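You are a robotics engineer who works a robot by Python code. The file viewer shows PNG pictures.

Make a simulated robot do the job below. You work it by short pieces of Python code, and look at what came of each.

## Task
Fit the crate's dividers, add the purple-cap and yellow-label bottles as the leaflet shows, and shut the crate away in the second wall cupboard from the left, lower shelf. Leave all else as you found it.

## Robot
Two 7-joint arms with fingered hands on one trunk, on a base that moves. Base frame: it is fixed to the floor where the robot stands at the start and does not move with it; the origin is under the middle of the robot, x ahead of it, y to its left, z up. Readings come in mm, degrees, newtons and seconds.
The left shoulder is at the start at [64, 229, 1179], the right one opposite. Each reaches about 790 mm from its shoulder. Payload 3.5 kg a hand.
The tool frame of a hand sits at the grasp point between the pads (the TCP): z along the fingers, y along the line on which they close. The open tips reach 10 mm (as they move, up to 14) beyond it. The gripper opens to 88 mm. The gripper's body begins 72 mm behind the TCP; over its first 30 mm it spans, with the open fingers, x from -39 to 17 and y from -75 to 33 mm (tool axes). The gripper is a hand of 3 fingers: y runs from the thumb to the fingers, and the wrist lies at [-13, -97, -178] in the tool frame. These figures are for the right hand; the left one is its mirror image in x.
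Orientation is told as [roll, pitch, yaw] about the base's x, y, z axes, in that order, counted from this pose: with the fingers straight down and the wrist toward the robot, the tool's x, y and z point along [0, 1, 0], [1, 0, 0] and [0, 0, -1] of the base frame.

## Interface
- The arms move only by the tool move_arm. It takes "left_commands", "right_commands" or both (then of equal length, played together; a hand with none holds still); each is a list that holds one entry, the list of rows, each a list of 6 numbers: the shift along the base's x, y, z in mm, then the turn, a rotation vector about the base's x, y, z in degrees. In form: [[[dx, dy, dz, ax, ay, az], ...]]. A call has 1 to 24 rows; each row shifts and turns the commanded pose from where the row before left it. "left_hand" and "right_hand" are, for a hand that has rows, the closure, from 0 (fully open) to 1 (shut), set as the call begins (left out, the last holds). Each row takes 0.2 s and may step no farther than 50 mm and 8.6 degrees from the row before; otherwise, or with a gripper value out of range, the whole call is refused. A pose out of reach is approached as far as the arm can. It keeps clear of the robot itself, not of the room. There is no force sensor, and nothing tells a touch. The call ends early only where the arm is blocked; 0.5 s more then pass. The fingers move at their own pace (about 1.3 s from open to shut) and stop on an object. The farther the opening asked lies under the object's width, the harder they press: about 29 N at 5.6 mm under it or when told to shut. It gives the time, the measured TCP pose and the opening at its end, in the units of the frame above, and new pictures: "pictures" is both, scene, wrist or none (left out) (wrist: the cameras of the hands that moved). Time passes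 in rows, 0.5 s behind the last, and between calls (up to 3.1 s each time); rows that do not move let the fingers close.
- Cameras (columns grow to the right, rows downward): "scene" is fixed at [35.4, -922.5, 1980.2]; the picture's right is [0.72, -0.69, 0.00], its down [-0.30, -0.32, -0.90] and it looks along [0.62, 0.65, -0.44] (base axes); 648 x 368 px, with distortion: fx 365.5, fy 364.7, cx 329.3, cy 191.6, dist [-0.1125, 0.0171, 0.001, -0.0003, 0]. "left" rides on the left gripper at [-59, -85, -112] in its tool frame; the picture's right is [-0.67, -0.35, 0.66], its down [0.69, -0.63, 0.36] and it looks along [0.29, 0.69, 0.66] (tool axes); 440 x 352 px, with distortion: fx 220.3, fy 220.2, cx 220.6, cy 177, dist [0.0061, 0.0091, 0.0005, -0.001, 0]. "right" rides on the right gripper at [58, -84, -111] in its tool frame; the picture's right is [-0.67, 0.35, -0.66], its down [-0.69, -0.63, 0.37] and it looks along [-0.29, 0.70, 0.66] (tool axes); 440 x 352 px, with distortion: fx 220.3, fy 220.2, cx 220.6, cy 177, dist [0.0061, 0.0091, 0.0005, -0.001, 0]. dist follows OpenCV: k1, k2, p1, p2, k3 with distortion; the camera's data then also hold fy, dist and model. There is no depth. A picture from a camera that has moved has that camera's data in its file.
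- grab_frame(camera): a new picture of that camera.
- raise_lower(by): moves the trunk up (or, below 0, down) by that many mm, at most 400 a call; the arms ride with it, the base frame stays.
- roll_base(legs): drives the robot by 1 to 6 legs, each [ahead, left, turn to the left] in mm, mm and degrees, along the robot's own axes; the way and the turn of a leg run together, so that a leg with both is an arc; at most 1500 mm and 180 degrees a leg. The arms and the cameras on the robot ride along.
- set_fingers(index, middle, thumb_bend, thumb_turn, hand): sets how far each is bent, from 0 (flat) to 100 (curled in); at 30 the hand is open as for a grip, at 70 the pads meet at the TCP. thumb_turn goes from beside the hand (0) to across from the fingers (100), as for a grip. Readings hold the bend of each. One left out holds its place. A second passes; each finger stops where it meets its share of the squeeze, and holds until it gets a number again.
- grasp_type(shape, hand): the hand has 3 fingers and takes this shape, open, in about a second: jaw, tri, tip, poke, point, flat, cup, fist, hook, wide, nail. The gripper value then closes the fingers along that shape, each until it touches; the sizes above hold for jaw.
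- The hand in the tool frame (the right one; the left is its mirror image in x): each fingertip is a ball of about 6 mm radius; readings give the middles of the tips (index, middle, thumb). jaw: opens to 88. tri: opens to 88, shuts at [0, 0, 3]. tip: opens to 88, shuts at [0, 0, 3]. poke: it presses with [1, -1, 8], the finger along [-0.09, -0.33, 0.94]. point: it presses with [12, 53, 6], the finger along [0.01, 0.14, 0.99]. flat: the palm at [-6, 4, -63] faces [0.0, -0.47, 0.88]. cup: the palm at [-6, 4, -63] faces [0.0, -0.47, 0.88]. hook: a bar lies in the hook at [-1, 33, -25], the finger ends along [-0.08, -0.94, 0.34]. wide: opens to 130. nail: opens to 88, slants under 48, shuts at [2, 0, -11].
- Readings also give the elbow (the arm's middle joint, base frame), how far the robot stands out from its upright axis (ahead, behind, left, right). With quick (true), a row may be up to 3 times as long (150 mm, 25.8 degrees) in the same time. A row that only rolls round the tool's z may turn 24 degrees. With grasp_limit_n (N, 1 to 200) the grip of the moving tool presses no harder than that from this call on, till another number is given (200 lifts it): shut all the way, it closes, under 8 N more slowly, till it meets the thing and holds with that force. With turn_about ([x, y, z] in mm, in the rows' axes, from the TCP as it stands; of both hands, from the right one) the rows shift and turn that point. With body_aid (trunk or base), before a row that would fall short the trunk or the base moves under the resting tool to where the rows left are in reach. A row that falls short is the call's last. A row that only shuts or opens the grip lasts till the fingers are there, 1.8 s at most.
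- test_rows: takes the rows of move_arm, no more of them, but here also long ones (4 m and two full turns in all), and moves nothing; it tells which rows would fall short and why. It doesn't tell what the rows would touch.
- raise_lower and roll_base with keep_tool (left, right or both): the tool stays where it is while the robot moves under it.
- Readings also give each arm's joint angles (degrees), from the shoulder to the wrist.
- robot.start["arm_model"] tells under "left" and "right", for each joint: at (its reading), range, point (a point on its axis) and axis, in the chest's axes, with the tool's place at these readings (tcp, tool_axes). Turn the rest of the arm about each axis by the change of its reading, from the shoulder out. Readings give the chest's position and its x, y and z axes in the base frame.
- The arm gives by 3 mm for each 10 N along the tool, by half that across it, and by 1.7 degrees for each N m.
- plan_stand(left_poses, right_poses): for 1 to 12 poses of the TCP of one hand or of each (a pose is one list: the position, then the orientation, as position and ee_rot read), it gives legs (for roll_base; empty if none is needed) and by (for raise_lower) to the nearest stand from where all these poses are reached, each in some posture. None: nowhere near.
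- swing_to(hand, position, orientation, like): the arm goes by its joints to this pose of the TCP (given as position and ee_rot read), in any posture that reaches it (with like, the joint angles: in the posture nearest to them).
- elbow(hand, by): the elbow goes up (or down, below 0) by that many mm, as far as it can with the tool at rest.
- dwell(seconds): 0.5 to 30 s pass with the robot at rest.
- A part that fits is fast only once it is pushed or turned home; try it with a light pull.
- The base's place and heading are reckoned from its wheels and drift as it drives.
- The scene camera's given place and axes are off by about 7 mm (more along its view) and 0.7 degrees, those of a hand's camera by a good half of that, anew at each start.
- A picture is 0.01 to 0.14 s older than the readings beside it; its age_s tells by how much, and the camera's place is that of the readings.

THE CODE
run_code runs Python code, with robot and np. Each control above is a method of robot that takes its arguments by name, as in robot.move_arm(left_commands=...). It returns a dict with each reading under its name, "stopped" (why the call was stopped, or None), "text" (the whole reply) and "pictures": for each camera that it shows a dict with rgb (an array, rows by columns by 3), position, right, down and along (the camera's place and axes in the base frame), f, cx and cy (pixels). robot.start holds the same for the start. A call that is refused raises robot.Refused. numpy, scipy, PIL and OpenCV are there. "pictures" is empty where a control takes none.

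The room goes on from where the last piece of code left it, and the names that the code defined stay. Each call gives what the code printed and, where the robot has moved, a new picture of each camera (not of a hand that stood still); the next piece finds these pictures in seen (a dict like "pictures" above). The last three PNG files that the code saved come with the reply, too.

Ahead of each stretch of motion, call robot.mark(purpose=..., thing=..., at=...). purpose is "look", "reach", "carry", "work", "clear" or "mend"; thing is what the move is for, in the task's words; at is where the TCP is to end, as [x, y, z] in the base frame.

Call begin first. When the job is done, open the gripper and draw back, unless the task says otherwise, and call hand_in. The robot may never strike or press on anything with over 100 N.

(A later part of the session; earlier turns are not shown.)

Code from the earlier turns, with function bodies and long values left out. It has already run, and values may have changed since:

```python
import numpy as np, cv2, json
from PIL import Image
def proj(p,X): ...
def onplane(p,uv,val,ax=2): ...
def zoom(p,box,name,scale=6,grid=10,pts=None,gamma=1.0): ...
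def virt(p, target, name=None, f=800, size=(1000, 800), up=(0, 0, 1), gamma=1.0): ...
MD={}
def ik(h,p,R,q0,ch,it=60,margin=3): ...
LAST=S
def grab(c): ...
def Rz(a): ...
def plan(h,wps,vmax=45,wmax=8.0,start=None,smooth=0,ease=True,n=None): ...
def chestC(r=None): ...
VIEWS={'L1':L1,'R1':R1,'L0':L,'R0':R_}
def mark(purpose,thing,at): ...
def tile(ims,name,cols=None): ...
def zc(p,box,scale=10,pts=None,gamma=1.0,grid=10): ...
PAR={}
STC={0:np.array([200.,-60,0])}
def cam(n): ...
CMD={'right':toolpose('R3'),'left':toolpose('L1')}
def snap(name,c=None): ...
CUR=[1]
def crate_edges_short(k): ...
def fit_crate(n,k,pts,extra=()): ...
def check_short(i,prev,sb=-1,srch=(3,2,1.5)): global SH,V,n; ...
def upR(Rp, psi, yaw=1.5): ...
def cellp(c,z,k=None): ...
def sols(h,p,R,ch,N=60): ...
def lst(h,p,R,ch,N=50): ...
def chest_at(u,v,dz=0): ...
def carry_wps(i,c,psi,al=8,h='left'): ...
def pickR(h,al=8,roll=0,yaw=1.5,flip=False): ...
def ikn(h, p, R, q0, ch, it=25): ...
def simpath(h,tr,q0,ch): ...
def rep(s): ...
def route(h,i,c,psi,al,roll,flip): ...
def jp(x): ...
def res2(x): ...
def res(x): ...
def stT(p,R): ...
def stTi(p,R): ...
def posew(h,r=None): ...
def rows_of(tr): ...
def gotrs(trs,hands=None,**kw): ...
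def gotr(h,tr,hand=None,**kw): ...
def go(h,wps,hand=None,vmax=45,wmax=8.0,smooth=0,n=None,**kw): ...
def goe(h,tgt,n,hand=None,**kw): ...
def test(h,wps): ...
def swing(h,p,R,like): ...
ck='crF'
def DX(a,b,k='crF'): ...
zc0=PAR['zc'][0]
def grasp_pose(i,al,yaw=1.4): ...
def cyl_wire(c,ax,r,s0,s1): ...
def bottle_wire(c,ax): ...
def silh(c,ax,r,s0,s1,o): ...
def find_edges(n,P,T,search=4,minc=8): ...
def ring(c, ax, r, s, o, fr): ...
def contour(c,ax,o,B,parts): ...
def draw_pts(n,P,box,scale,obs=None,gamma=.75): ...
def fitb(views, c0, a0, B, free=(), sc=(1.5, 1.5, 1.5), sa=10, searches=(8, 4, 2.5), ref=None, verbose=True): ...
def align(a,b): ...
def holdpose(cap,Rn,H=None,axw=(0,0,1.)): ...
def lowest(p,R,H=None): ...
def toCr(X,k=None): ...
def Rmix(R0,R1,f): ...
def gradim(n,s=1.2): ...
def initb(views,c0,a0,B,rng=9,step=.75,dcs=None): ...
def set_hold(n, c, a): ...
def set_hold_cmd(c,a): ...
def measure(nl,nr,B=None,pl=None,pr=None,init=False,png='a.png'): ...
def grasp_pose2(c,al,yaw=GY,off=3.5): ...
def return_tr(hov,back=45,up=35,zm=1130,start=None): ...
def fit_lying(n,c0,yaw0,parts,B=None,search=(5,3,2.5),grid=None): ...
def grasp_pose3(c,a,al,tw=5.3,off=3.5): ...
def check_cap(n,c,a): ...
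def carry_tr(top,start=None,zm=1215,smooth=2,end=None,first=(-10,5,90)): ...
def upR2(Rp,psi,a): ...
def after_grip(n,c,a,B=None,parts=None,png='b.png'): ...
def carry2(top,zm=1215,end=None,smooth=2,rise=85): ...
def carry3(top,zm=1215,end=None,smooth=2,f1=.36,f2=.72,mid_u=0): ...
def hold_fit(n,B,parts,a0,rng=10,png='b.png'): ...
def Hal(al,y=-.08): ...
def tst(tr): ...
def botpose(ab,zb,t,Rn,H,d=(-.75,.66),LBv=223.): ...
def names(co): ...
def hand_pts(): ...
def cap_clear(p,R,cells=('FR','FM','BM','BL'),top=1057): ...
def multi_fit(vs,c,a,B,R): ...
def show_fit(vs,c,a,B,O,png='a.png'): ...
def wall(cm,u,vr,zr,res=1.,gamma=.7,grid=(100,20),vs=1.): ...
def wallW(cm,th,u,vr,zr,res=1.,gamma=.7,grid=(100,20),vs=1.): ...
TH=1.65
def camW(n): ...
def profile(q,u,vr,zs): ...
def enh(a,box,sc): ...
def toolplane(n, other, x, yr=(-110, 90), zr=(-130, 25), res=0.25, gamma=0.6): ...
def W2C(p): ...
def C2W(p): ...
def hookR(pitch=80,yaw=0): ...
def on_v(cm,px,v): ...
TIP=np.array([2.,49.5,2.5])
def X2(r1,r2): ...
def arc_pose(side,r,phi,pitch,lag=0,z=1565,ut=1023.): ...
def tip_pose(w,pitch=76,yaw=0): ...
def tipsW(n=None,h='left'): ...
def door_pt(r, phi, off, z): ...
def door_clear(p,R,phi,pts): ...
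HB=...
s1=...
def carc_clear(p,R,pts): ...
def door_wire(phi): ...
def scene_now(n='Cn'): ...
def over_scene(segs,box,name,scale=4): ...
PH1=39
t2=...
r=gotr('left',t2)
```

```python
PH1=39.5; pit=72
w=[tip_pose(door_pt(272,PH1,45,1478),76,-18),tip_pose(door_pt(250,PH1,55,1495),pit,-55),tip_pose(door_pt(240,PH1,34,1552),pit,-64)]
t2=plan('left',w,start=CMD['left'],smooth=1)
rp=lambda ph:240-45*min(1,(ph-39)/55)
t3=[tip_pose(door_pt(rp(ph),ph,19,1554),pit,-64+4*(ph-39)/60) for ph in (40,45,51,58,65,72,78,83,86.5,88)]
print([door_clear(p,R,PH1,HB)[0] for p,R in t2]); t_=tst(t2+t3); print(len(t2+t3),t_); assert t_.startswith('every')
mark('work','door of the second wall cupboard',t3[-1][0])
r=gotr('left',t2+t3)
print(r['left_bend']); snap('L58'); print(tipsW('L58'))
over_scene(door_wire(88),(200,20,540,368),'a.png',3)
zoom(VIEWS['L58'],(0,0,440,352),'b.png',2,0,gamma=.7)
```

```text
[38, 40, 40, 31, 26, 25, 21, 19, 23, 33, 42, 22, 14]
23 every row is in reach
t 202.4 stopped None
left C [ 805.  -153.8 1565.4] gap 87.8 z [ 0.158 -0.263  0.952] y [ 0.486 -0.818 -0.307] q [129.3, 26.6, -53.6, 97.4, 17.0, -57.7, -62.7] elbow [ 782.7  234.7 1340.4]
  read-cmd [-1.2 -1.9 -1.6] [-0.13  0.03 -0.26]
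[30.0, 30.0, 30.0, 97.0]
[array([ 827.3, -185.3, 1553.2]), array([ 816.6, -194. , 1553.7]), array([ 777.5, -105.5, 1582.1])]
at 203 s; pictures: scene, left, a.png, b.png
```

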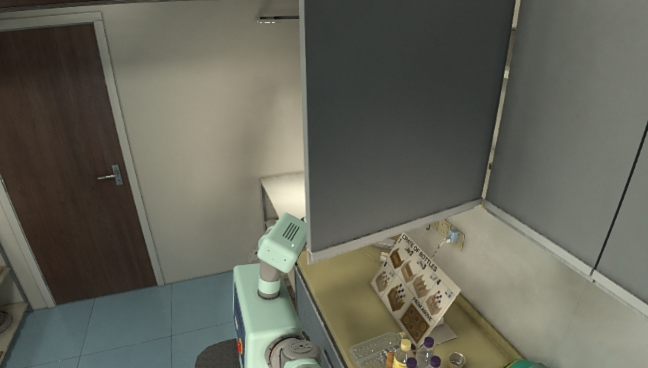

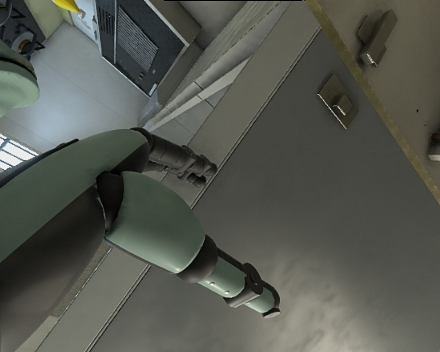

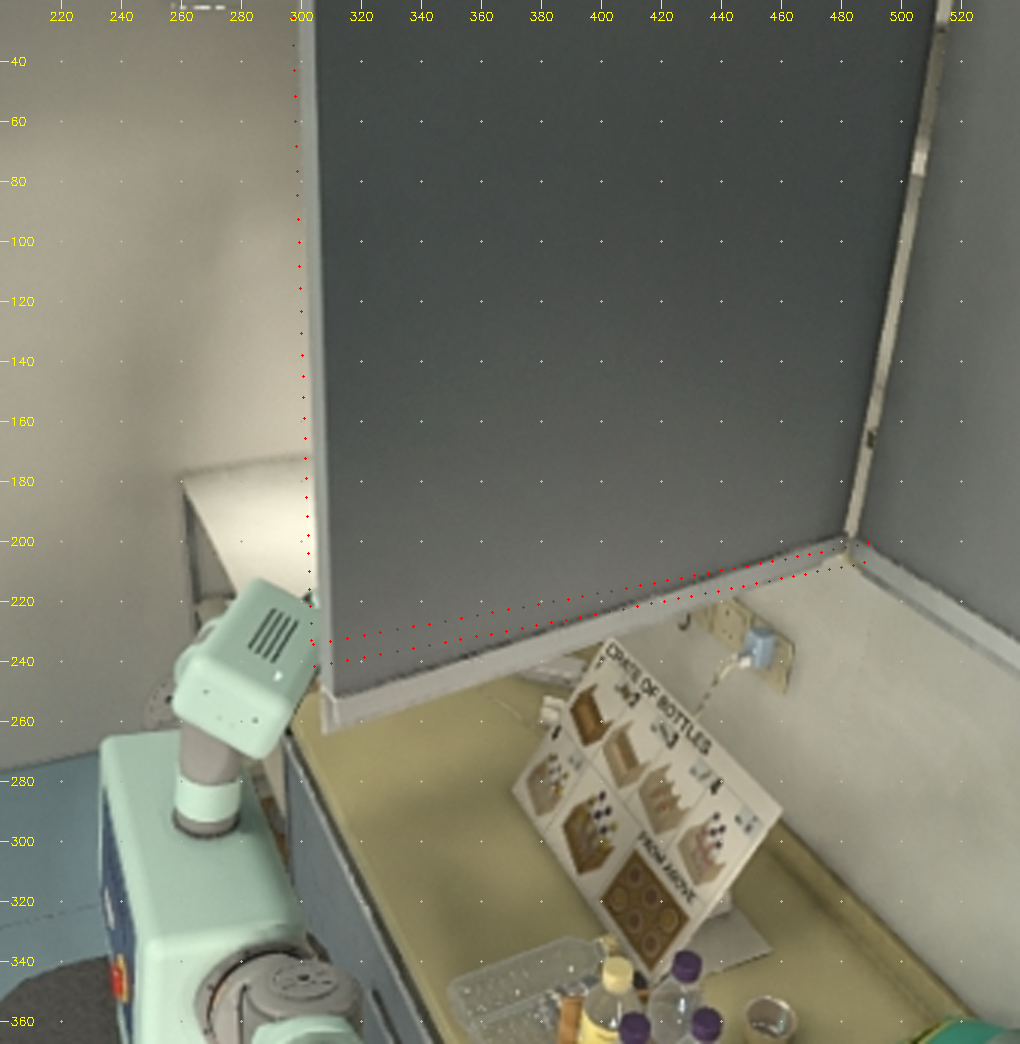

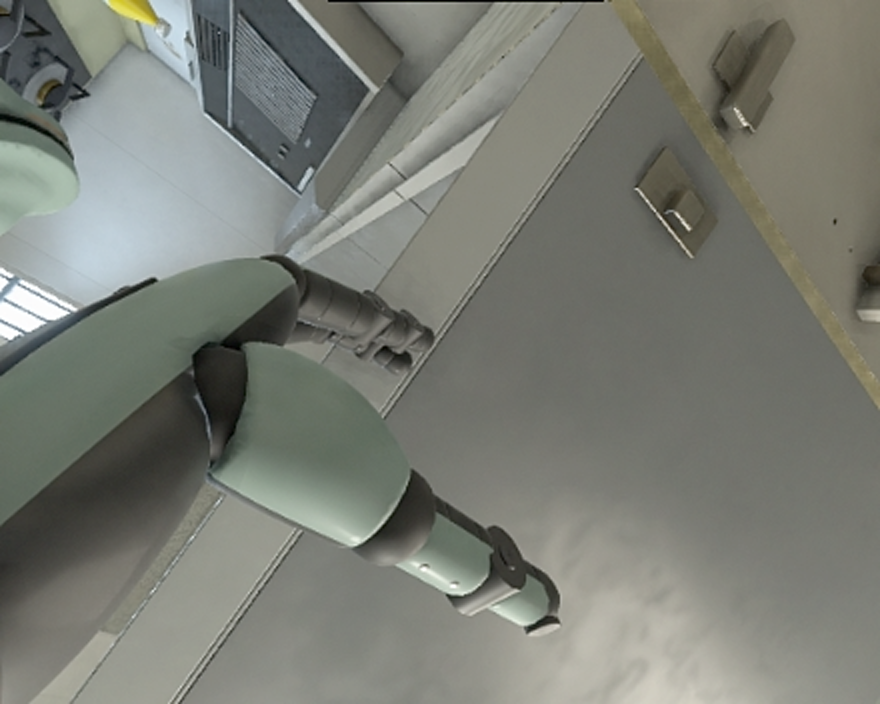

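```python
cC=cam('C')
for px in [(308.5,251),(308.5,263),(312,252)]:
    for z in (1574,1534): X=C2W(onplane(cC,px,z)); print(px,z,X.round(0),'phi %.1f r %.0f'%(np.degrees(np.arctan2(1014-X[0],X[1]+215)),np.hypot(1014-X[0],X[1]+215)))
q=camW('L58'); print(q['position'].round(0))
# lines on the door's inner face in the hand picture
for nm,pxs,z in [('bottom',[(292,0),(200,131),(75,293),(38,350)],1534),('top of leg',[(320,27),(196,204),(88,350)],1572)]:
    X=np.array([onplane(q,p,z) for p in pxs]); print(nm,X.round(0).tolist())
q=camW('L57'); print(q['position'].round(0))
i1=wall(q,1034,(-260,320),(1500,2000),res=.7,grid=(50,50),gamma=.55)
i2=virt(q,[1300,150,1750],None,f=500,size=(800,714),gamma=.5)['rgb']
tile([i1,i2],'a.png')
```

```text
(308.5, 251) 1574 [ 547. -267. 1574.] phi 96.4 r 470
(308.5, 251) 1534 [ 563. -214. 1534.] phi 89.9 r 451
(308.5, 263) 1574 [ 536. -303. 1574.] phi 100.4 r 486
(308.5, 263) 1534 [ 551. -253. 1534.] phi 94.6 r 465
(312, 252) 1574 [ 552. -273. 1574.] phi 97.1 r 466
(312, 252) 1534 [ 569. -220. 1534.] phi 90.6 r 445
[ 797.  -25. 1489.]
bottom [[1003.0, -194.0, 1534.0], [853.0, -207.0, 1534.0], [674.0, -254.0, 1534.0], [631.0, -243.0, 1534.0]]
top of leg [[1010.0, -192.0, 1572.0], [799.0, -217.0, 1572.0], [636.0, -247.0, 1572.0]]
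[ 702.   35. 1404.]
at 203 s; pictures: a.png
```

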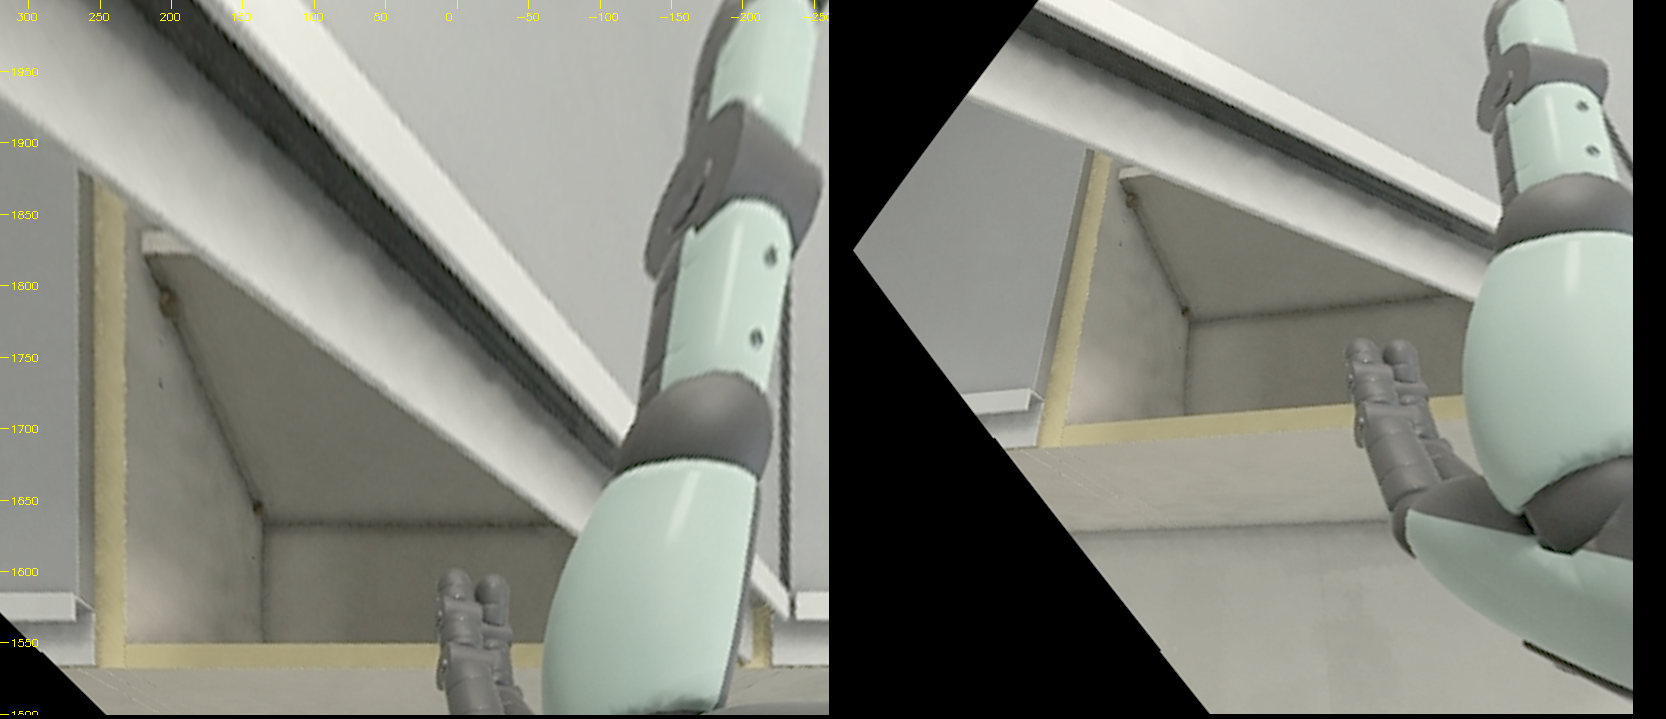

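```python
def board(n,b,key='crF',ar=(-95,95),zr=(60,150),res=.2,gamma=.7):
    cm=cam(n); A_,Z=np.meshgrid(np.arange(ar[0],ar[1],res),np.arange(zr[1],zr[0],-res)); cr=PAR[key]
    P=np.stack([A_,np.full(A_.shape,float(b)),Z],-1).reshape(-1,3)@Rz(cr[2]).T+[cr[0],cr[1],zc0]
    uv=proj(cm,P).reshape(A_.shape+(2,)).astype(np.float32); im=cv2.remap(cm['rgb'],uv[...,0],uv[...,1],cv2.INTER_CUBIC); im=(255*(im/255.)**gamma).astype(np.uint8)
    for a in range(-90,91,10):
        cv2.putText(im,str(a),(int((a-ar[0])/res)-10,12),0,.35,(255,255,0),1)
        for z in range(zr[0],zr[1],10): cv2.circle(im,(int((a-ar[0])/res),int((zr[1]-z)/res)),1,(0,255,255),-1)
    for z in range(zr[0],zr[1],10): cv2.putText(im,str(z),(2,int((zr[1]-z)/res)+4),0,.35,(255,255,0),1)
    cv2.putText(im,n+' '+str(toCr(cm['position']).round(0)),(40,im.shape[0]-8),0,.5,(0,255,255),1); return im
tile([board('L39',119.8),board('L36',119.8),board('L21',-112.8),board('R66',-119.8),board('L30',119.8),board('R36',112.8)],'a.png',2)
print(PAR['cd'],PAR['crF'])
```

```text
[ 81.20260676 119.84446508   7.08573641 138.54597162  64.70898983
  36.91965495  71.87291615 108.57201484   9.71263342] [ 916.37762636 -235.63020348  -14.81285535]
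at 203 s; pictures: a.png
```

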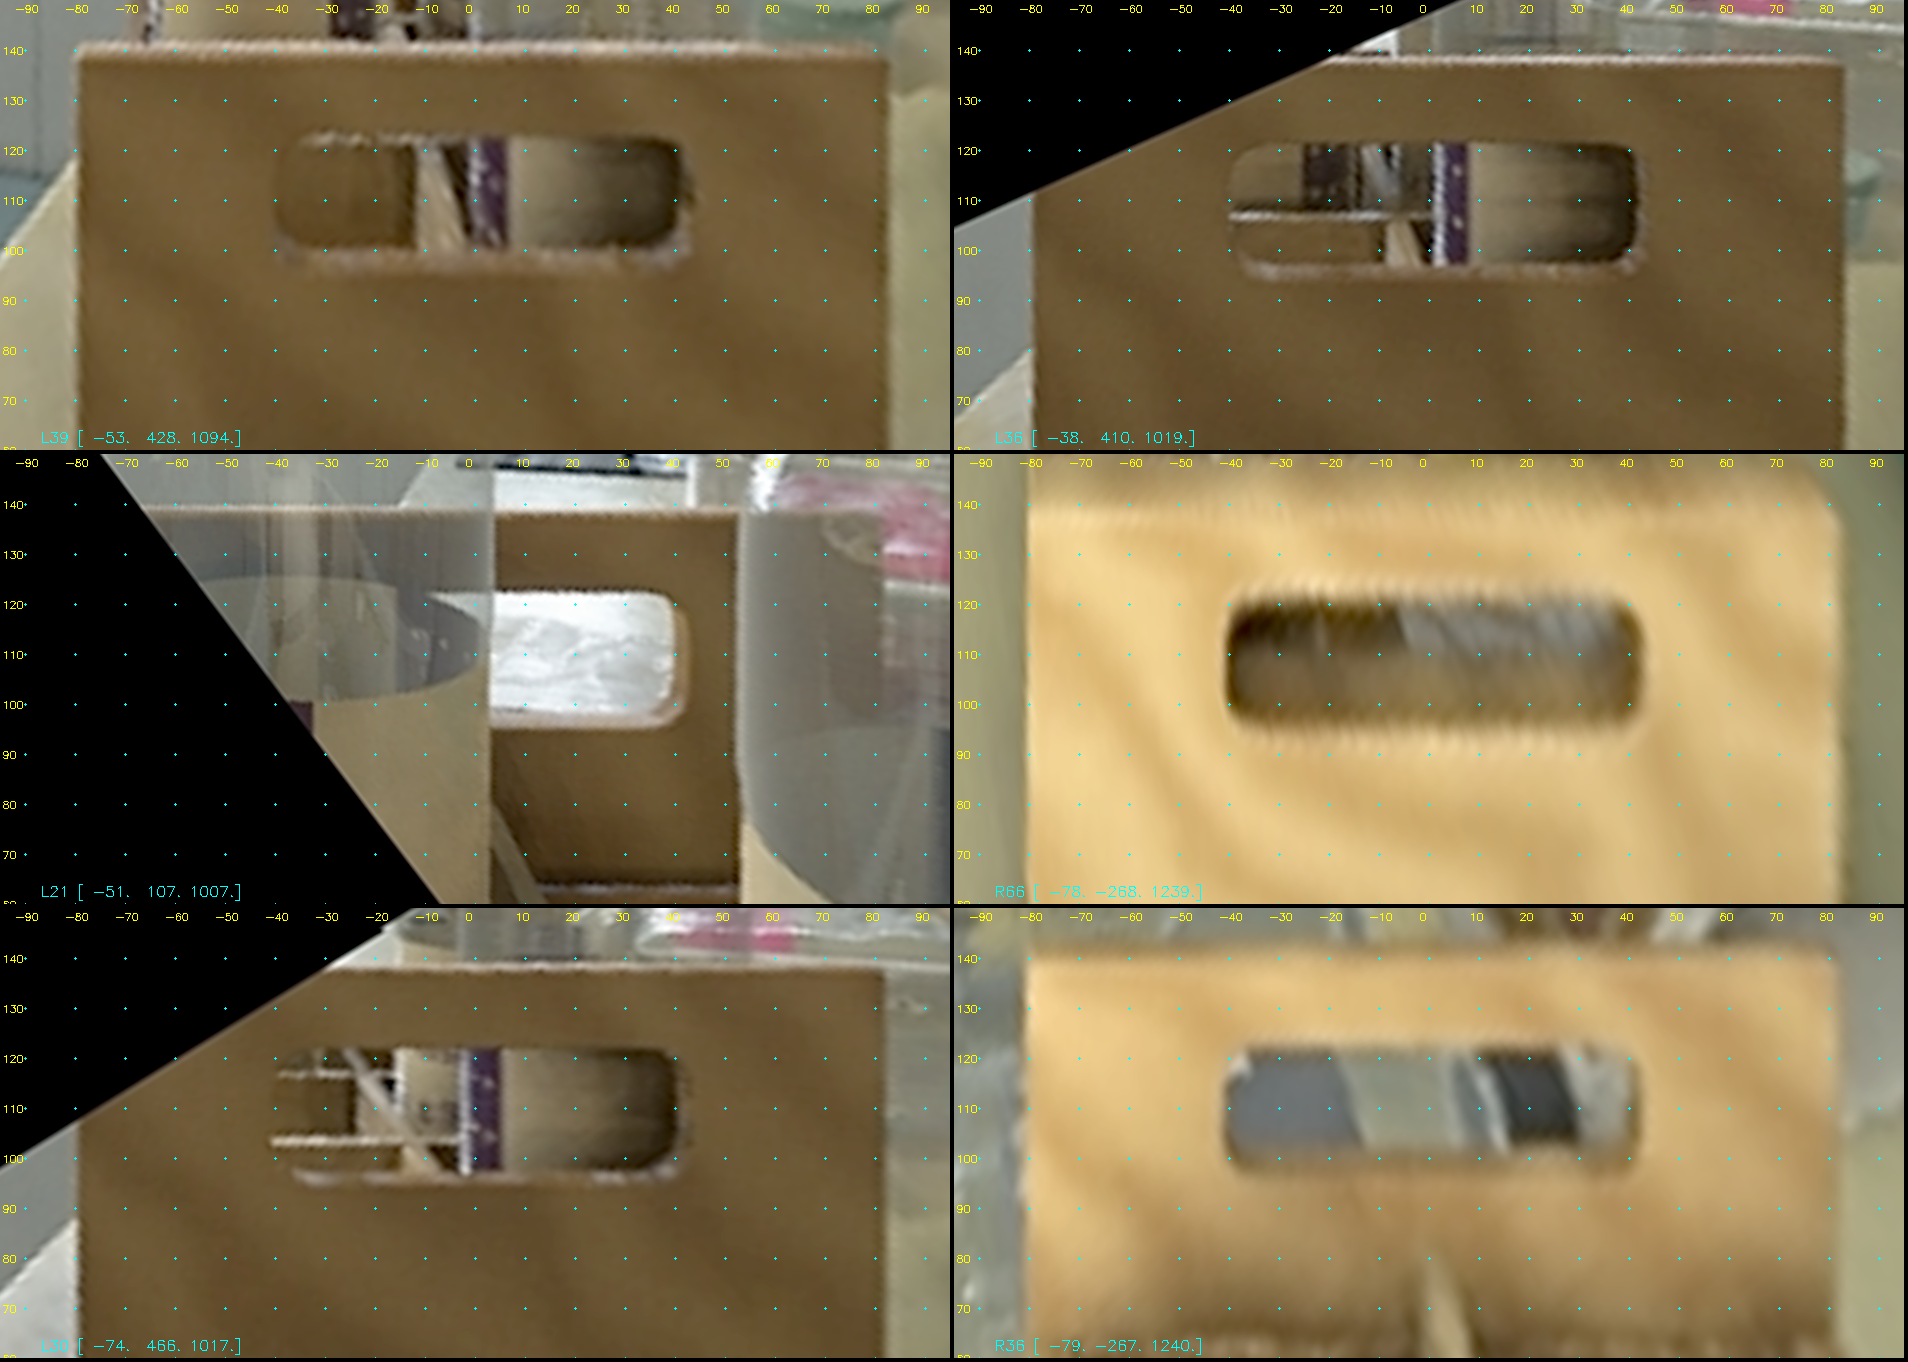

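```python
SG={'left':1,'right':-1}
def slotR(h,psi,th,rho,yaw):
    s=SG[h]; a=Rz(yaw)@[1,0,0]; o=s*(Rz(yaw)@[0,1,0]); zz=np.array([0,0,1.]); ps,t,r=np.radians([psi,th,rho])
    f=np.cos(t)*(np.cos(ps)*a-np.sin(ps)*o)-np.sin(t)*zz; e0=np.cos(ps)*o+np.sin(ps)*a; up0=np.cross(f,e0); up0*=np.sign(up0[2]); e=np.cos(r)*e0-np.sin(r)*up0
    k=np.radians(28.6); z=np.cos(k)*f-np.sin(k)*e; y=np.sin(k)*f+np.cos(k)*e; return np.stack([np.cross(y,z),y,z],1)
ITIP={'left':np.array([-5,6,3.]),'right':np.array([5,6,3.])}
def slot_pose(h,cr,ang=(10,15,30),b=109.,z=117.,a=0.):
    # cr=(u,v,zbase,yaw)
    R=slotR(h,*ang,cr[3]); tip=np.array(cr[:3])+Rz(cr[3])@[a,SG[h]*b,z]; return tip-R@ITIP[h],R
CR0=(PAR['crF'][0],PAR['crF'][1],zc0,PAR['crF'][2]); CRs=(*W2C([1135,17,1550]),TH)
ch0=chestC(); chU=(ch0[0]+[0,0,230],ch0[1])
print(ch0[0], LAST['right_joint angles'])
```

```text
[ 484.19300841   29.73298849 1149.2       ] [90.5, 117.1, -77.2, 92.5, 164.0, -88.2, -28.7]
at 203 s; pictures: none, as the robot has not moved
```

```python
def summarize(h,p,R,ch,N=50):
    S_=sols(h,p,R,ch,N); rg=MD[h]['rng']; out={}
    for q,pts in S_:
        key=(int(np.sign(q[5])),int(np.sign(q[4]))); m=np.minimum(q-rg[:,0],rg[:,1]-q).min()
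        out.setdefault(key,[]).append((m,q,pts[3]))
    for k,v in sorted(out.items()):
        v.sort(key=lambda x:-x[0]); print('   ',k,len(v),[(round(x[0]),x[1].round(0).astype(int).tolist(),x[2].round(0).astype(int).tolist()) for x in v[:2]])
for h in ('left','right'):
    print(h,'counter'); summarize(h,*slot_pose(h,CR0),ch0)
    print(h,'shelf'); summarize(h,*slot_pose(h,CRs),chU)
```

```text
left counter
    (-1, -1) 14 [(8, [37, -5, -57, 97, -11, -83, -164], [669, 203, 888]), (4, [33, -8, -55, 97, -14, -80, -168], [653, 195, 882])]
    (-1, 1) 10 [(31, [83, 8, -93, 98, 32, -106, -105], [819, 213, 1059]), (30, [92, 7, -100, 98, 39, -105, -95], [826, 194, 1102])]
    (1, -1) 2 [(3, [141, -20, -135, 97, -160, 74, 86], [710, 28, 1251]), (3, [141, -20, -135, 97, -160, 74, 86], [710, 28, 1251])]
    (1, 1) 9 [(29, [61, 6, -75, 98, 131, 100, -13], [767, 231, 963]), (29, [60, 6, -75, 98, 131, 100, -13], [766, 231, 962])]
left shelf
    (-1, -1) 4 [(14, [113, -9, 41, 71, -1, -106, 143], [800, 123, 1451]), (13, [114, -10, 43, 71, -4, -105, 141], [796, 117, 1454])]
    (-1, 1) 16 [(8, [129, 50, -76, 72, 87, -81, -164], [765, 348, 1583]), (8, [140, 51, -94, 72, 94, -70, -164], [738, 342, 1615])]
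    (1, -1) 11 [(31, [134, 50, -84, 72, -133, 77, -27], [753, 347, 1597]), (27, [143, 50, -100, 72, -120, 67, -21], [729, 338, 1625])]
    (1, 1) 9 [(28, [106, 5, 15, 71, 129, 115, -94], [827, 187, 1441]), (26, [106, 3, 18, 71, 127, 115, -95], [825, 179, 1441])]
right counter
    (-1, -1) 21 [(5, [-23, 53, 0, 139, 0, -57, -159], [432, -446, 982]), (5, [-23, 55, -1, 139, -1, -58, -156], [435, -453, 990])]
    (-1, 1) 9 [(5, [-21, 30, 9, 139, 13, -53, 167], [412, -362, 910]), (4, [-18, 17, 15, 140, 23, -54, 149], [417, -303, 879])]
    (1, 1) 9 [(5, [-22, 62, -4, 139, 144, 61, 1], [451, -473, 1018]), (4, [-19, 77, -14, 140, 136, 69, 16], [492, -501, 1076])]
right shelf
    (-1, -1) 4 [(16, [114, -7, 48, 74, -1, -106, 134], [808, -57, 1458]), (16, [114, -7, 49, 74, -2, -106, 134], [807, -56, 1458])]
    (-1, 1) 11 [(21, [109, -2, 38, 74, 10, -111, 142], [821, -81, 1447]), (20, [110, -3, 40, 74, 7, -110, 140], [819, -75, 1449])]
    (1, -1) 12 [(35, [132, 58, -84, 75, -129, 73, -31], [756, -310, 1590]), (24, [124, 56, -68, 75, -140, 82, -37], [777, -310, 1563])]
    (1, 1) 3 [(26, [106, 3, 28, 74, 124, 115, -106], [832, -106, 1440]), (21, [102, 17, 8, 74, 143, 118, -93], [846, -170, 1440])]
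at 203 s; pictures: none, as the robot has not moved
```

```python
def cr_path(wps,step=40):
    W=np.array(wps,float); out=[W[0]]
    for a,b in zip(W[:-1],W[1:]):
        n=max(1,int(np.ceil(np.linalg.norm((b-a)[:3])/step))); out+=[a+(b-a)*k/n for k in range(1,n+1)]
    return out
def door_dist(X,phi=97.5):
    X=C2W(X); a=np.radians(phi); d=X[:2]-[1014,-215]; rr=-d[0]*np.sin(a)+d[1]*np.cos(a); oo=d[0]*np.cos(a)+d[1]*np.sin(a)
    return np.sqrt(max(-rr,rr-470,0)**2+max(-4-oo,oo-21,0)**2+max(1534-X[2],0)**2)
def arm_door(pts,phi=97.5):
    return min(door_dist(pts[i]+(pts[j]-pts[i])*t,phi) for i,j in ((1,3),(3,5)) for t in np.linspace(0,1,12))
VC=25
WP=[CR0,(CR0[0],CR0[1],zc0+50,CR0[3]),(890,-100,1120,-8),(*W2C([900,VC,1380]),TH),(*W2C([905,VC,1565]),TH),(*W2C([1135,VC,1562]),TH),(*W2C([1135,VC,1550]),TH)]
path=cr_path(WP)
def run_sim(h,q0,ang,dz,verbose=False):
    ch=(ch0[0]+[0,0,dz],ch0[1]); q,e,pts=ik(h,*slot_pose(h,path[0],ang),np.array(q0,float),ch,it=80); Q=[];E=[];D=[];EL=[]
    for cr in path:
        q,e,pts=ikn(h,*slot_pose(h,cr,ang),q,ch); Q.append(q);E.append(e);D.append(arm_door(pts));EL.append(pts[3])
    Q=np.array(Q); rg=MD[h]['rng']; m=np.minimum(Q-rg[:,0],rg[:,1]-Q).min(0)
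    return 'err %.0f marg %.0f(j%d) q6 %.0f step %.0f door %.0f q0 %s qe %s el %s'%(max(E),m.min(),m.argmin()+1,abs(Q[:,5]).min(),abs(np.diff(Q,axis=0)).max(),min(D),Q[0].round(0).astype(int).tolist(),Q[-1].round(0).astype(int).tolist(),EL[-1].round(0).astype(int).tolist())
for dz in (180,230):
  for ang in [(10,15,30),(10,25,30)]:
    print(dz,ang)
    print('  L-',run_sim('left',[83,8,-93,70,32,-106,-105],ang,dz)); print('  L+',run_sim('left',[61,6,-75,70,131,100,-13],ang,dz))
    for q0 in ([-10,30,0,110,120,60,-20],[0,50,-20,110,135,70,0],[-10,10,20,110,140,60,-40]): print('  R+',run_sim('right',q0,ang,dz))
```

```text
180 (10, 15, 30)
  L- err 7 marg 0(j4) q6 84 step 40 door 356 q0 [69, -6, -113, 64, 13, -86, -94] qe [132, 46, -71, 60, 90, -84, -172] el [762, 326, 1545]
  L+ err 5 marg 0(j5) q6 74 step 13 door 359 q0 [48, -3, -85, 65, 122, 74, 19] qe [114, 15, 6, 58, 143, 113, -86] el [820, 220, 1449]
  R+ err 90 marg 0(j2) q6 23 step 54 door 96 q0 [-19, 26, -6, 106, 124, 23, 10] qe [118, 2, 39, 61, 118, 108, -105] el [811, -90, 1449]
  R+ err 90 marg 0(j2) q6 40 step 54 door 96 q0 [-15, 43, -21, 106, 112, 40, 28] qe [118, 2, 39, 61, 118, 108, -105] el [811, -90, 1449]
  R+ err 90 marg 0(j2) q6 14 step 54 door 96 q0 [-19, 14, 4, 106, 152, 14, -23] qe [118, 2, 39, 61, 118, 108, -105] el [811, -90, 1449]
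180 (10, 25, 30)
  L- err 25 marg 0(j7) q6 83 step 15 door 353 q0 [72, -3, -108, 71, 23, -83, -104] qe [126, 37, -45, 51, 85, -108, -172] el [786, 292, 1521]
  L+ err 32 marg 0(j5) q6 76 step 18 door 353 q0 [49, -1, -80, 71, 135, 76, 5] qe [124, 17, 6, 41, 143, 116, -90] el [796, 214, 1500]
  R+ err 84 marg 0(j4) q6 39 step 35 door 0 q0 [-18, 37, -11, 113, 144, 39, -8] qe [121, 20, 8, 44, 143, 118, -95] el [810, -156, 1494]
  R+ err 84 marg 0(j4) q6 48 step 44 door 0 q0 [-13, 51, -24, 113, 133, 48, 12] qe [121, 20, 8, 44, 143, 118, -95] el [810, -156, 1494]
  R+ err 84 marg 0(j4) q6 34 step 35 door 0 q0 [-19, 25, -2, 113, 158, 34, -30] qe [121, 20, 8, 44, 143, 118, -95] el [810, -156, 1494]
230 (10, 15, 30)
  L- err 10 marg 0(j4) q6 76 step 32 door 357 q0 [63, -13, -119, 46, 7, -76, -91] qe [110, 38, -34, 72, 70, -105, -170] el [817, 322, 1502]
  L+ err 30 marg 0(j2) q6 66 step 41 door 298 q0 [46, -9, -88, 47, 118, 66, 32] qe [107, 0, 25, 72, 122, 113, -100] el [820, 163, 1441]
  R+ err 80 marg 0(j2) q6 9 step 50 door 96 q0 [-16, 15, 1, 94, 104, 9, 28] qe [107, 0, 32, 74, 121, 113, -107] el [826, -91, 1443]
  R+ err 80 marg 0(j2) q6 35 step 58 door 96 q0 [-13, 36, -21, 94, 99, 35, 41] qe [107, 0, 32, 74, 121, 113, -107] el [826, -91, 1443]
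  R+ err 80 marg 0(j2) q6 3 step 43 door 96 q0 [-16, 8, 8, 94, 149, 3, -19] qe [107, 0, 32, 74, 121, 113, -107] el [826, -91, 1443]
230 (10, 25, 30)
  L- err 3 marg 0(j7) q6 74 step 23 door 353 q0 [67, -9, -113, 57, 17, -74, -102] qe [123, 42, -53, 60, 90, -102, -172] el [789, 318, 1559]
  L+ err 31 marg 0(j5) q6 66 step 13 door 353 q0 [46, -6, -83, 57, 132, 66, 15] qe [111, 17, 0, 59, 143, 125, -91] el [824, 232, 1490]
  R+ err 79 marg 0(j2) q6 30 step 55 door 97 q0 [-16, 31, -11, 102, 137, 30, 0] qe [117, 1, 41, 62, 108, 119, -114] el [812, -84, 1489]
  R+ err 79 marg 0(j2) q6 42 step 55 door 97 q0 [-11, 45, -25, 102, 126, 42, 19] qe [117, 1, 41, 62, 108, 119, -114] el [812, -84, 1489]
  R+ err 79 marg 0(j2) q6 23 step 55 door 97 q0 [-17, 19, 0, 102, 156, 23, -28] qe [117, 1, 41, 62, 108, 119, -114] el [812, -84, 1489]
at 203 s; pictures: none, as the robot has not moved
```

```python
def stage_sim(h,q0,stages,du,dv=0,detail=False):
    # stages: list of (dz, [(cr,ang),...])
    Q=[];E=[];D=[];EL=[]; q=None
    for dz,wps in stages:
        ch=(ch0[0]+[du,dv,dz],ch0[1]); W=cr_path([np.r_[cr,ang] for cr,ang in wps],30)
        if q is None: q,e,pts=ik(h,*slot_pose(h,W[0][:4],W[0][4:]),np.array(q0,float),ch,it=80)
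        for w in W:
            q,e,pts=ikn(h,*slot_pose(h,w[:4],w[4:]),q,ch); Q.append(q);E.append(e);D.append(arm_door(pts));EL.append(pts[3])
    Q=np.array(Q); rg=MD[h]['rng']; m=np.minimum(Q-rg[:,0],rg[:,1]-Q).min(0)
    if detail:
        for q,e,d,el in list(zip(Q,E,D,EL))[::2]: print(q.round(0),round(e),round(d),el.round(0))
    return 'err %.0f marg %.0f(j%d) q6 %.0f step %.0f trav %.0f door %.0f q0 %s qe %s el %s'%(max(E),m.min(),m.argmin()+1,abs(Q[:,5]).min(),abs(np.diff(Q,axis=0)).max(),abs(np.diff(Q,axis=0)).sum(),min(D),Q[0].round(0).astype(int).tolist(),Q[-1].round(0).astype(int).tolist(),EL[-1].round(0).astype(int).tolist())
def mk(dz1,ang1,ang2,dz2=230,uf=912):
    Wc=lambda u,v,z:(*W2C([u,v,z]),TH); zf=1565-(dz2-dz1); am=(np.array(ang1)+ang2)/2
    return [(dz1,[(CR0,ang1),((CR0[0],CR0[1],zc0+60,CR0[3]),ang1),((940,-120,1020,-7),ang1),(Wc(950,0,1180),am),(Wc(uf,VC,1280),ang2),(Wc(uf,VC,max(zf,1281)),ang2)]),(dz2,[(Wc(uf,VC,max(zf,1281)+dz2-dz1),ang2),(Wc(uf,VC,1565),ang2),(Wc(1135,VC,1562),ang2),(Wc(1135,VC,1550),ang2)])]
for du in (0,-50):
  for dz1 in (0,100):
    st=mk(dz1,(12,25,30),(10,12,30)); print(du,dz1)
    print('  L-',stage_sim('left',[83,8,-93,90,32,-106,-105],st,du)); print('  L+',stage_sim('left',[61,6,-75,90,131,100,-13],st,du))
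    print('  R+',stage_sim('right',[0,60,-20,125,135,70,0],st,du)); print('  R-',stage_sim('right',[0,60,-20,125,10,-70,-150],st,du))
```

```text
0 0
  L- err 0 marg 3(j7) q6 99 step 8 trav 547 door 360 q0 [85, 11, -89, 101, 43, -102, -113] qe [111, 42, -42, 75, 70, -99, -167] el [810, 339, 1509]
  L+ err 0 marg 0(j6) q6 103 step 9 trav 531 door 360 q0 [62, 6, -70, 100, 142, 103, -22] qe [102, 14, 2, 74, 143, 114, -84] el [837, 232, 1435]
  R+ err 238 marg 0(j1) q6 14 step 188 trav 1377 door 0 q0 [-22, 76, -1, 142, 160, 65, 0] qe [-44, 147, 86, 73, 95, -50, 172] el [694, -361, 1569]
  R- err 111 marg 0(j1) q6 57 step 38 trav 722 door 0 q0 [-23, 73, 0, 142, 16, -65, -147] qe [-48, 147, 92, 80, 83, -57, -170] el [701, -364, 1559]
0 100
  L- err 0 marg 3(j7) q6 91 step 7 trav 638 door 360 q0 [80, 5, -101, 88, 31, -91, -107] qe [112, 43, -43, 75, 71, -98, -167] el [808, 341, 1512]
  L+ err 0 marg 1(j6) q6 88 step 9 trav 617 door 360 q0 [55, 4, -77, 88, 139, 88, -8] qe [102, 14, 2, 74, 143, 114, -84] el [837, 232, 1435]
  R+ err 33 marg 0(j4) q6 57 step 61 trav 1062 door 0 q0 [-15, 66, -21, 128, 142, 57, 10] qe [100, 15, 8, 76, 143, 114, -90] el [847, -164, 1428]
  R- err 33 marg 0(j4) q6 56 step 23 trav 980 door 0 q0 [-16, 63, -18, 128, -6, -56, -145] qe [111, 49, -45, 77, 75, -93, -170] el [810, -295, 1514]
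-50 0
  L- err 4 marg 0(j7) q6 62 step 35 trav 549 door 358 q0 [90, 12, -91, 92, 41, -88, -117] qe [135, 45, -93, 59, 90, -62, -172] el [712, 320, 1596]
  L+ err 0 marg 7(j6) q6 92 step 10 trav 534 door 360 q0 [64, 6, -65, 92, 149, 92, -21] qe [107, 10, 12, 58, 144, 97, -82] el [780, 208, 1455]
  R+ err 188 marg 0(j1) q6 28 step 123 trav 1106 door 0 q0 [0, 88, -22, 135, 161, 66, 13] qe [154, 40, -142, 61, 124, -32, 172] el [669, -214, 1652]
  R- err 11 marg 0(j7) q6 56 step 52 trav 775 door 0 q0 [-7, 74, -8, 134, 22, -67, -149] qe [137, 50, -99, 64, 90, -56, -172] el [712, -271, 1602]
-50 100
  L- err 4 marg 0(j7) q6 62 step 32 trav 631 door 358 q0 [83, 5, -102, 79, 29, -79, -111] qe [135, 45, -93, 59, 90, -62, -172] el [712, 320, 1596]
  L+ err 0 marg 7(j6) q6 77 step 10 trav 616 door 360 q0 [57, 3, -72, 79, 145, 77, -7] qe [107, 10, 12, 58, 144, 97, -81] el [780, 208, 1455]
  R+ err 165 marg 0(j1) q6 10 step 106 trav 1210 door 0 q0 [-4, 66, -25, 121, 149, 57, 6] qe [154, 40, -142, 61, 124, -32, 172] el [669, -214, 1652]
  R- err 11 marg 0(j7) q6 56 step 52 trav 825 door 0 q0 [-5, 62, -21, 121, 1, -56, -148] qe [137, 50, -99, 64, 90, -56, -172] el [712, -271, 1602]
at 203 s; pictures: none, as the robot has not moved
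```

```python
print(LAST['text'])
print(CR0,CRs,VC,CUR,STC,PAR['st%d'%CUR[0]],ck)
print(ch0)
for h in ('left','right'):
    print(h,MD[h]['at'],MD[h]['pt'].round(0).tolist(),MD[h]['ax'].round(2).tolist(),MD[h]['tcp'])
from PIL import Image
s=grab('scene'); Image.fromarray(s['rgb']).resize((1296,736),Image.LANCZOS).save('a.png')
l=grab('left'); r_=grab('right')
Image.fromarray(np.hstack([l['rgb'],r_['rgb']])).resize((1760,704),Image.LANCZOS).save('b.png')
```

```text
t: 202.4
left_position: [676.1, -463.2, 1565.4]
left_ee_rot: [179.9, 17.9, -82.9]
left_finger_gap: 87.8
left_shape: jaw
left_bend: [30.0, 30.0, 30.0, 97.0]
left_fingertips: [[-4.9, 48.3, 2.3], [8.7, 50.4, 3.5], [0.0, -50.0, 0.8]]
left_joint angles: [129.3, 26.6, -53.6, 97.4, 17.0, -57.7, -62.7]
left_elbow: [811.2, -98.3, 1340.4]
right_position: [628.6, -758.4, 1121.2]
right_ee_rot: [0.0, -0.1, 26.7]
right_finger_gap: 25.1
right_shape: jaw
right_bend: [59.0, 59.0, 58.0, 100.0]
right_fingertips: [[5.6, 17.8, 2.0], [-9.6, 18.3, 2.8], [0.1, -18.6, 1.4]]
right_joint angles: [90.5, 117.1, -77.2, 92.5, 164.0, -88.2, -28.7]
right_elbow: [303.2, -664.5, 1256.6]
left joints allow a turn about the tool's z of: [70.0, -110.0]
trunk travel left (down, up): [-225.0, 230.0]
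robot x, y, heading: [442.0, -157.7, -22.4]
stands out: [447.0, 265.0, 293.0, 620.0]
chest position: [455.6, -166.6, 1149.2]
chest axes: [[0.9151, -0.3777, -0.141], [0.3818, 0.9243, 0.0022], [0.1295, -0.0558, 0.99]]
(np.float64(916.3776263646299), np.float64(-235.63020347722247), np.float64(821.6180579158724), np.float64(-14.812855347556436)) (np.float64(1134.4669664700823), np.float64(20.016316257961236), np.float64(1550.0), 1.65) 25 [2] {0: array([200., -60.,   0.]), 2: array([470.,  30.,   0.])} [-0.37063379 -0.49190137 -0.07588137 -0.04595256] crF
(array([ 484.19300841,   29.73298849, 1149.2       ]), array([[ 9.89775363e-01, -2.01753206e-02,  1.41008449e-01],
       [ 2.02491967e-02,  9.99847332e-01,  7.12159407e-04],
       [-1.41000000e-01,  2.20000000e-03,  9.90000000e-01]]))
left [ 157.61   39.59  -89.31   72.7  -104.73  115.7  -152.51] [[37.0, 175.0, 1.0], [45.0, 231.0, 37.0], [76.0, 241.0, 121.0], [154.0, 236.0, 319.0], [184.0, 165.0, 376.0], [229.0, -12.0, 442.0], [268.0, -12.0, 404.0]] [[0.0, -0.96, -0.29], [-0.93, -0.11, 0.36], [-0.35, -0.11, -0.93], [0.93, 0.1, -0.36], [-0.23, 0.91, -0.34], [-0.07, 0.77, 0.63], [-0.71, 0.0, 0.7]] [350.1 -25.5 280.3]
right [ 129.51   89.94  -56.62   77.05  158.36 -152.42   83.57] [[37.0, -171.0, 1.0], [52.0, -229.0, 32.0], [73.0, -306.0, 74.0], [128.0, -472.0, 196.0], [161.0, -471.0, 286.0], [221.0, -411.0, 461.0], [260.0, -411.0, 422.0]] [[-0.0, -0.95, 0.3], [0.64, -0.23, -0.74], [0.23, -0.86, 0.46], [-0.94, -0.06, 0.34], [0.31, 0.31, 0.9], [0.96, -0.1, 0.26], [0.71, -0.0, -0.7]] [ 342.8 -399.   299. ]
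at 203 s; pictures: a.png, b.png
```

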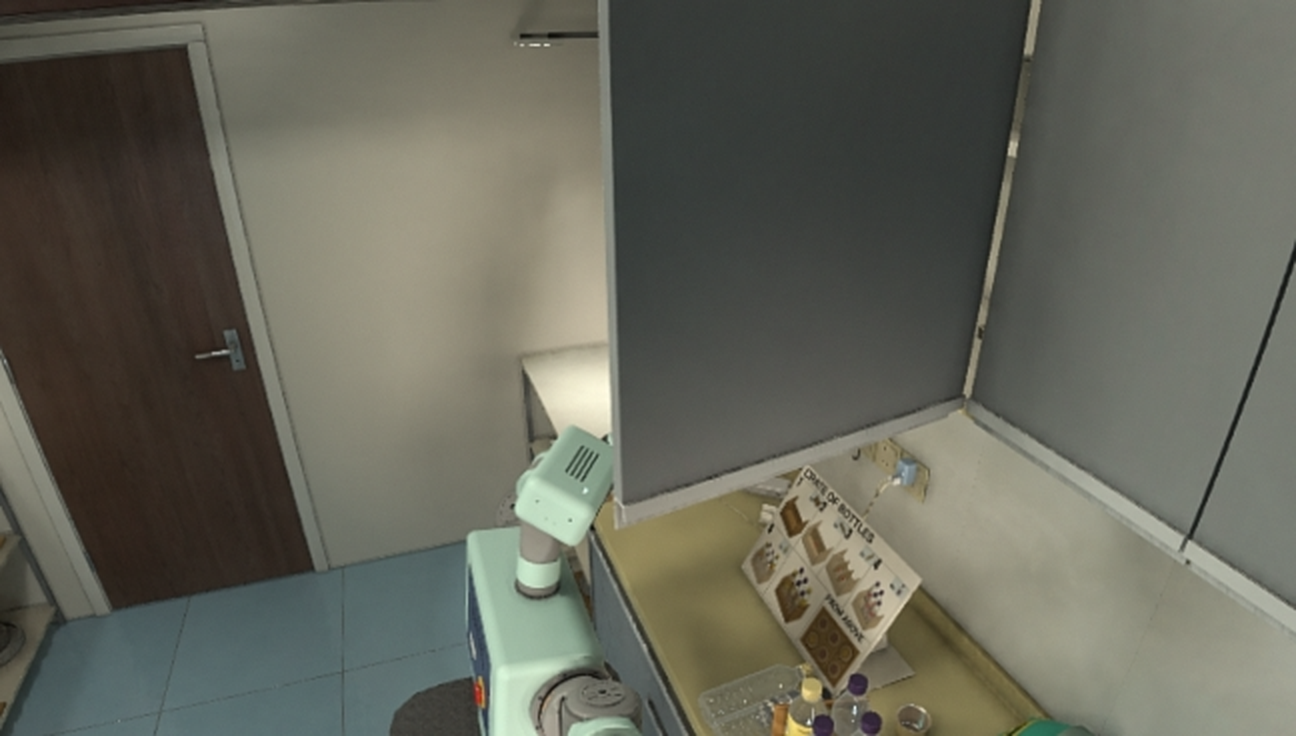

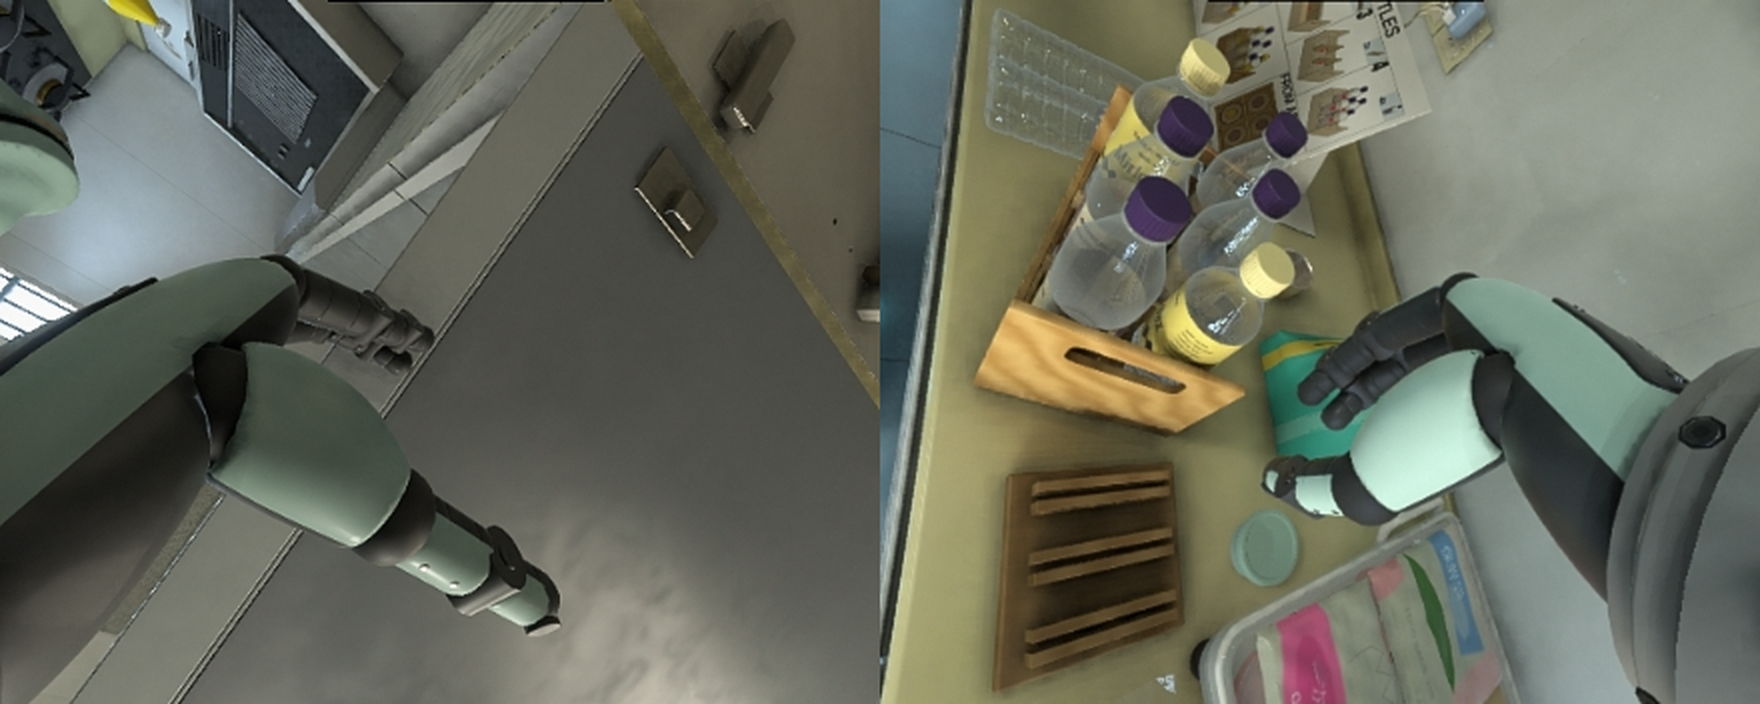

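```python
import time
print(ITIP,SG,TIP)
def chS(u,v,hd,dz):
    # chest for a base at (u,v), heading hd in counter frame (now 468,33,1.2)
    Q=Rz(hd-1.2); return Q@(ch0[0]-[468,33,0])+[u,v,dz],Q@ch0[1]
Wc=lambda u,v,z,y=0:np.array((*W2C([u,v,z]),TH+y))
t0=time.time()
for ang in ((13,14,15),(13,14,30),(13,14,45)):
    print('ANG',ang)
    for nm,cr,st in (('pick',CR0,(400,-20,0,40)),('mid',Wc(905,25,1290),(400,30,1.5,230)),('shelf',Wc(1128,25,1560),(440,60,1.5,230))):
        print(' ',nm); summarize('right',*slot_pose('right',cr,ang),chS(*st),30)
print(time.time()-t0)
```

```text
{'left': array([-5.,  6.,  3.]), 'right': array([5., 6., 3.])} {'left': 1, 'right': -1} [ 2.  49.5  2.5]
ANG (13, 14, 15)
  pick
    (-1, -1) 14 [(18, [11, 68, -40, 126, -9, -72, -141], [500, -532, 1056]), (17, [22, 75, -54, 127, -8, -78, -130], [531, -540, 1090])]
    (-1, 1) 3 [(19, [-6, 21, 0, 125, 2, -47, 147], [407, -369, 905]), (19, [-6, 20, 0, 125, 3, -47, 145], [407, -364, 904])]
    (1, 1) 3 [(17, [34, 78, -69, 127, 127, 83, 12], [558, -541, 1118]), (16, [57, 80, -98, 128, 124, 91, 21], [603, -530, 1160])]
  mid
    (-1, 1) 12 [(3, [48, -17, 4, 141, 26, -126, 135], [649, -88, 1164]), (3, [49, 9, -6, 141, 46, -135, 168], [689, -209, 1165])]
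    (1, 1) 9 [(3, [48, -6, 0, 141, 120, 131, -126], [668, -138, 1157]), (3, [49, 11, -7, 141, 127, 135, -110], [692, -220, 1169])]
  shelf
    (-1, 1) 7 [(36, [104, 15, 19, 68, 33, -108, 136], [817, -134, 1447]), (33, [106, 10, 27, 68, 25, -107, 130], [813, -111, 1449])]
    (1, -1) 10 [(39, [131, 59, -84, 69, -124, 64, -50], [730, -289, 1584]), (34, [127, 58, -76, 69, -130, 68, -53], [740, -290, 1571])]
    (1, 1) 2 [(30, [106, 8, 30, 68, 134, 106, -119], [810, -102, 1451]), (3, [102, 26, 2, 68, 161, 106, -100], [818, -183, 1453])]
ANG (13, 14, 30)
  pick
    (-1, -1) 8 [(17, [17, 71, -47, 127, -6, -74, -122], [518, -536, 1072]), (16, [28, 76, -61, 128, -4, -80, -111], [547, -540, 1104])]
    (-1, 1) 5 [(18, [-6, 10, 5, 126, 11, -49, 145], [409, -320, 891]), (18, [-4, 2, 10, 126, 17, -49, 131], [415, -277, 885])]
    (1, 1) 4 [(17, [82, 74, -127, 127, 126, 98, 46], [657, -499, 1201]), (16, [56, 80, -95, 128, 127, 89, 35], [601, -530, 1156])]
  mid
    (-1, 1) 13 [(4, [48, -15, 3, 140, 30, -131, 156], [654, -95, 1164]), (4, [49, -19, 5, 140, 26, -129, 150], [647, -77, 1168])]
    (1, 1) 4 [(4, [48, -9, 0, 140, 116, 134, -115], [666, -124, 1160]), (4, [49, 6, -6, 140, 122, 139, -102], [689, -196, 1166])]
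  shelf
    (-1, -1) 2 [(16, [124, -7, 70, 69, -16, -94, 117], [764, -23, 1500]), (16, [124, -7, 70, 69, -16, -94, 117], [764, -23, 1500])]
    (-1, 1) 9 [(28, [107, 8, 31, 68, 22, -109, 144], [809, -98, 1454]), (24, [106, 11, 25, 68, 27, -110, 148], [812, -113, 1452])]
    (1, -1) 7 [(34, [136, 58, -94, 69, -115, 60, -34], [720, -282, 1600]), (29, [122, 56, -66, 68, -135, 75, -43], [753, -285, 1557])]
    (1, 1) 1 [(31, [107, 8, 30, 68, 133, 109, -105], [810, -101, 1454])]
ANG (13, 14, 45)
  pick
    (-1, -1) 5 [(17, [0, 51, -21, 127, -3, -62, -141], [453, -489, 984]), (17, [2, 55, -24, 127, -4, -63, -135], [462, -500, 998])]
    (-1, 1) 7 [(16, [83, 73, -128, 128, 5, -96, -60], [660, -496, 1205]), (11, [-1, -12, 19, 127, 27, -55, 127], [436, -210, 887])]
    (1, 1) 3 [(15, [55, 80, -93, 129, 130, 86, 49], [600, -531, 1155]), (8, [-5, 28, -5, 126, 156, 54, -23], [416, -400, 918])]
  mid
    (-1, 1) 13 [(4, [55, 31, -18, 140, 67, -138, -133], [717, -306, 1225]), (3, [50, -19, 4, 140, 29, -133, 169], [649, -77, 1170])]
    (1, 1) 7 [(4, [49, -17, 3, 140, 112, 134, -108], [653, -85, 1168]), (4, [49, -1, -3, 140, 117, 141, -96], [681, -159, 1164])]
  shelf
    (-1, -1) 1 [(20, [117, -3, 55, 67, -1, -103, 143], [782, -45, 1482])]
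    (-1, 1) 14 [(5, [121, 55, -62, 67, 88, -79, -167], [758, -280, 1552]), (5, [126, 57, -74, 68, 93, -72, -167], [744, -282, 1571])]
    (1, -1) 7 [(31, [122, 55, -66, 68, -133, 77, -30], [754, -281, 1558]), (19, [151, 54, -122, 67, -88, 45, -18], [687, -253, 1642])]
    (1, 1) 2 [(26, [106, 12, 24, 67, 138, 112, -88], [812, -116, 1455]), (3, [103, 25, 1, 67, 161, 110, -72], [817, -178, 1460])]
6.676661968231201
at 203 s; pictures: none, as the robot has not moved
```

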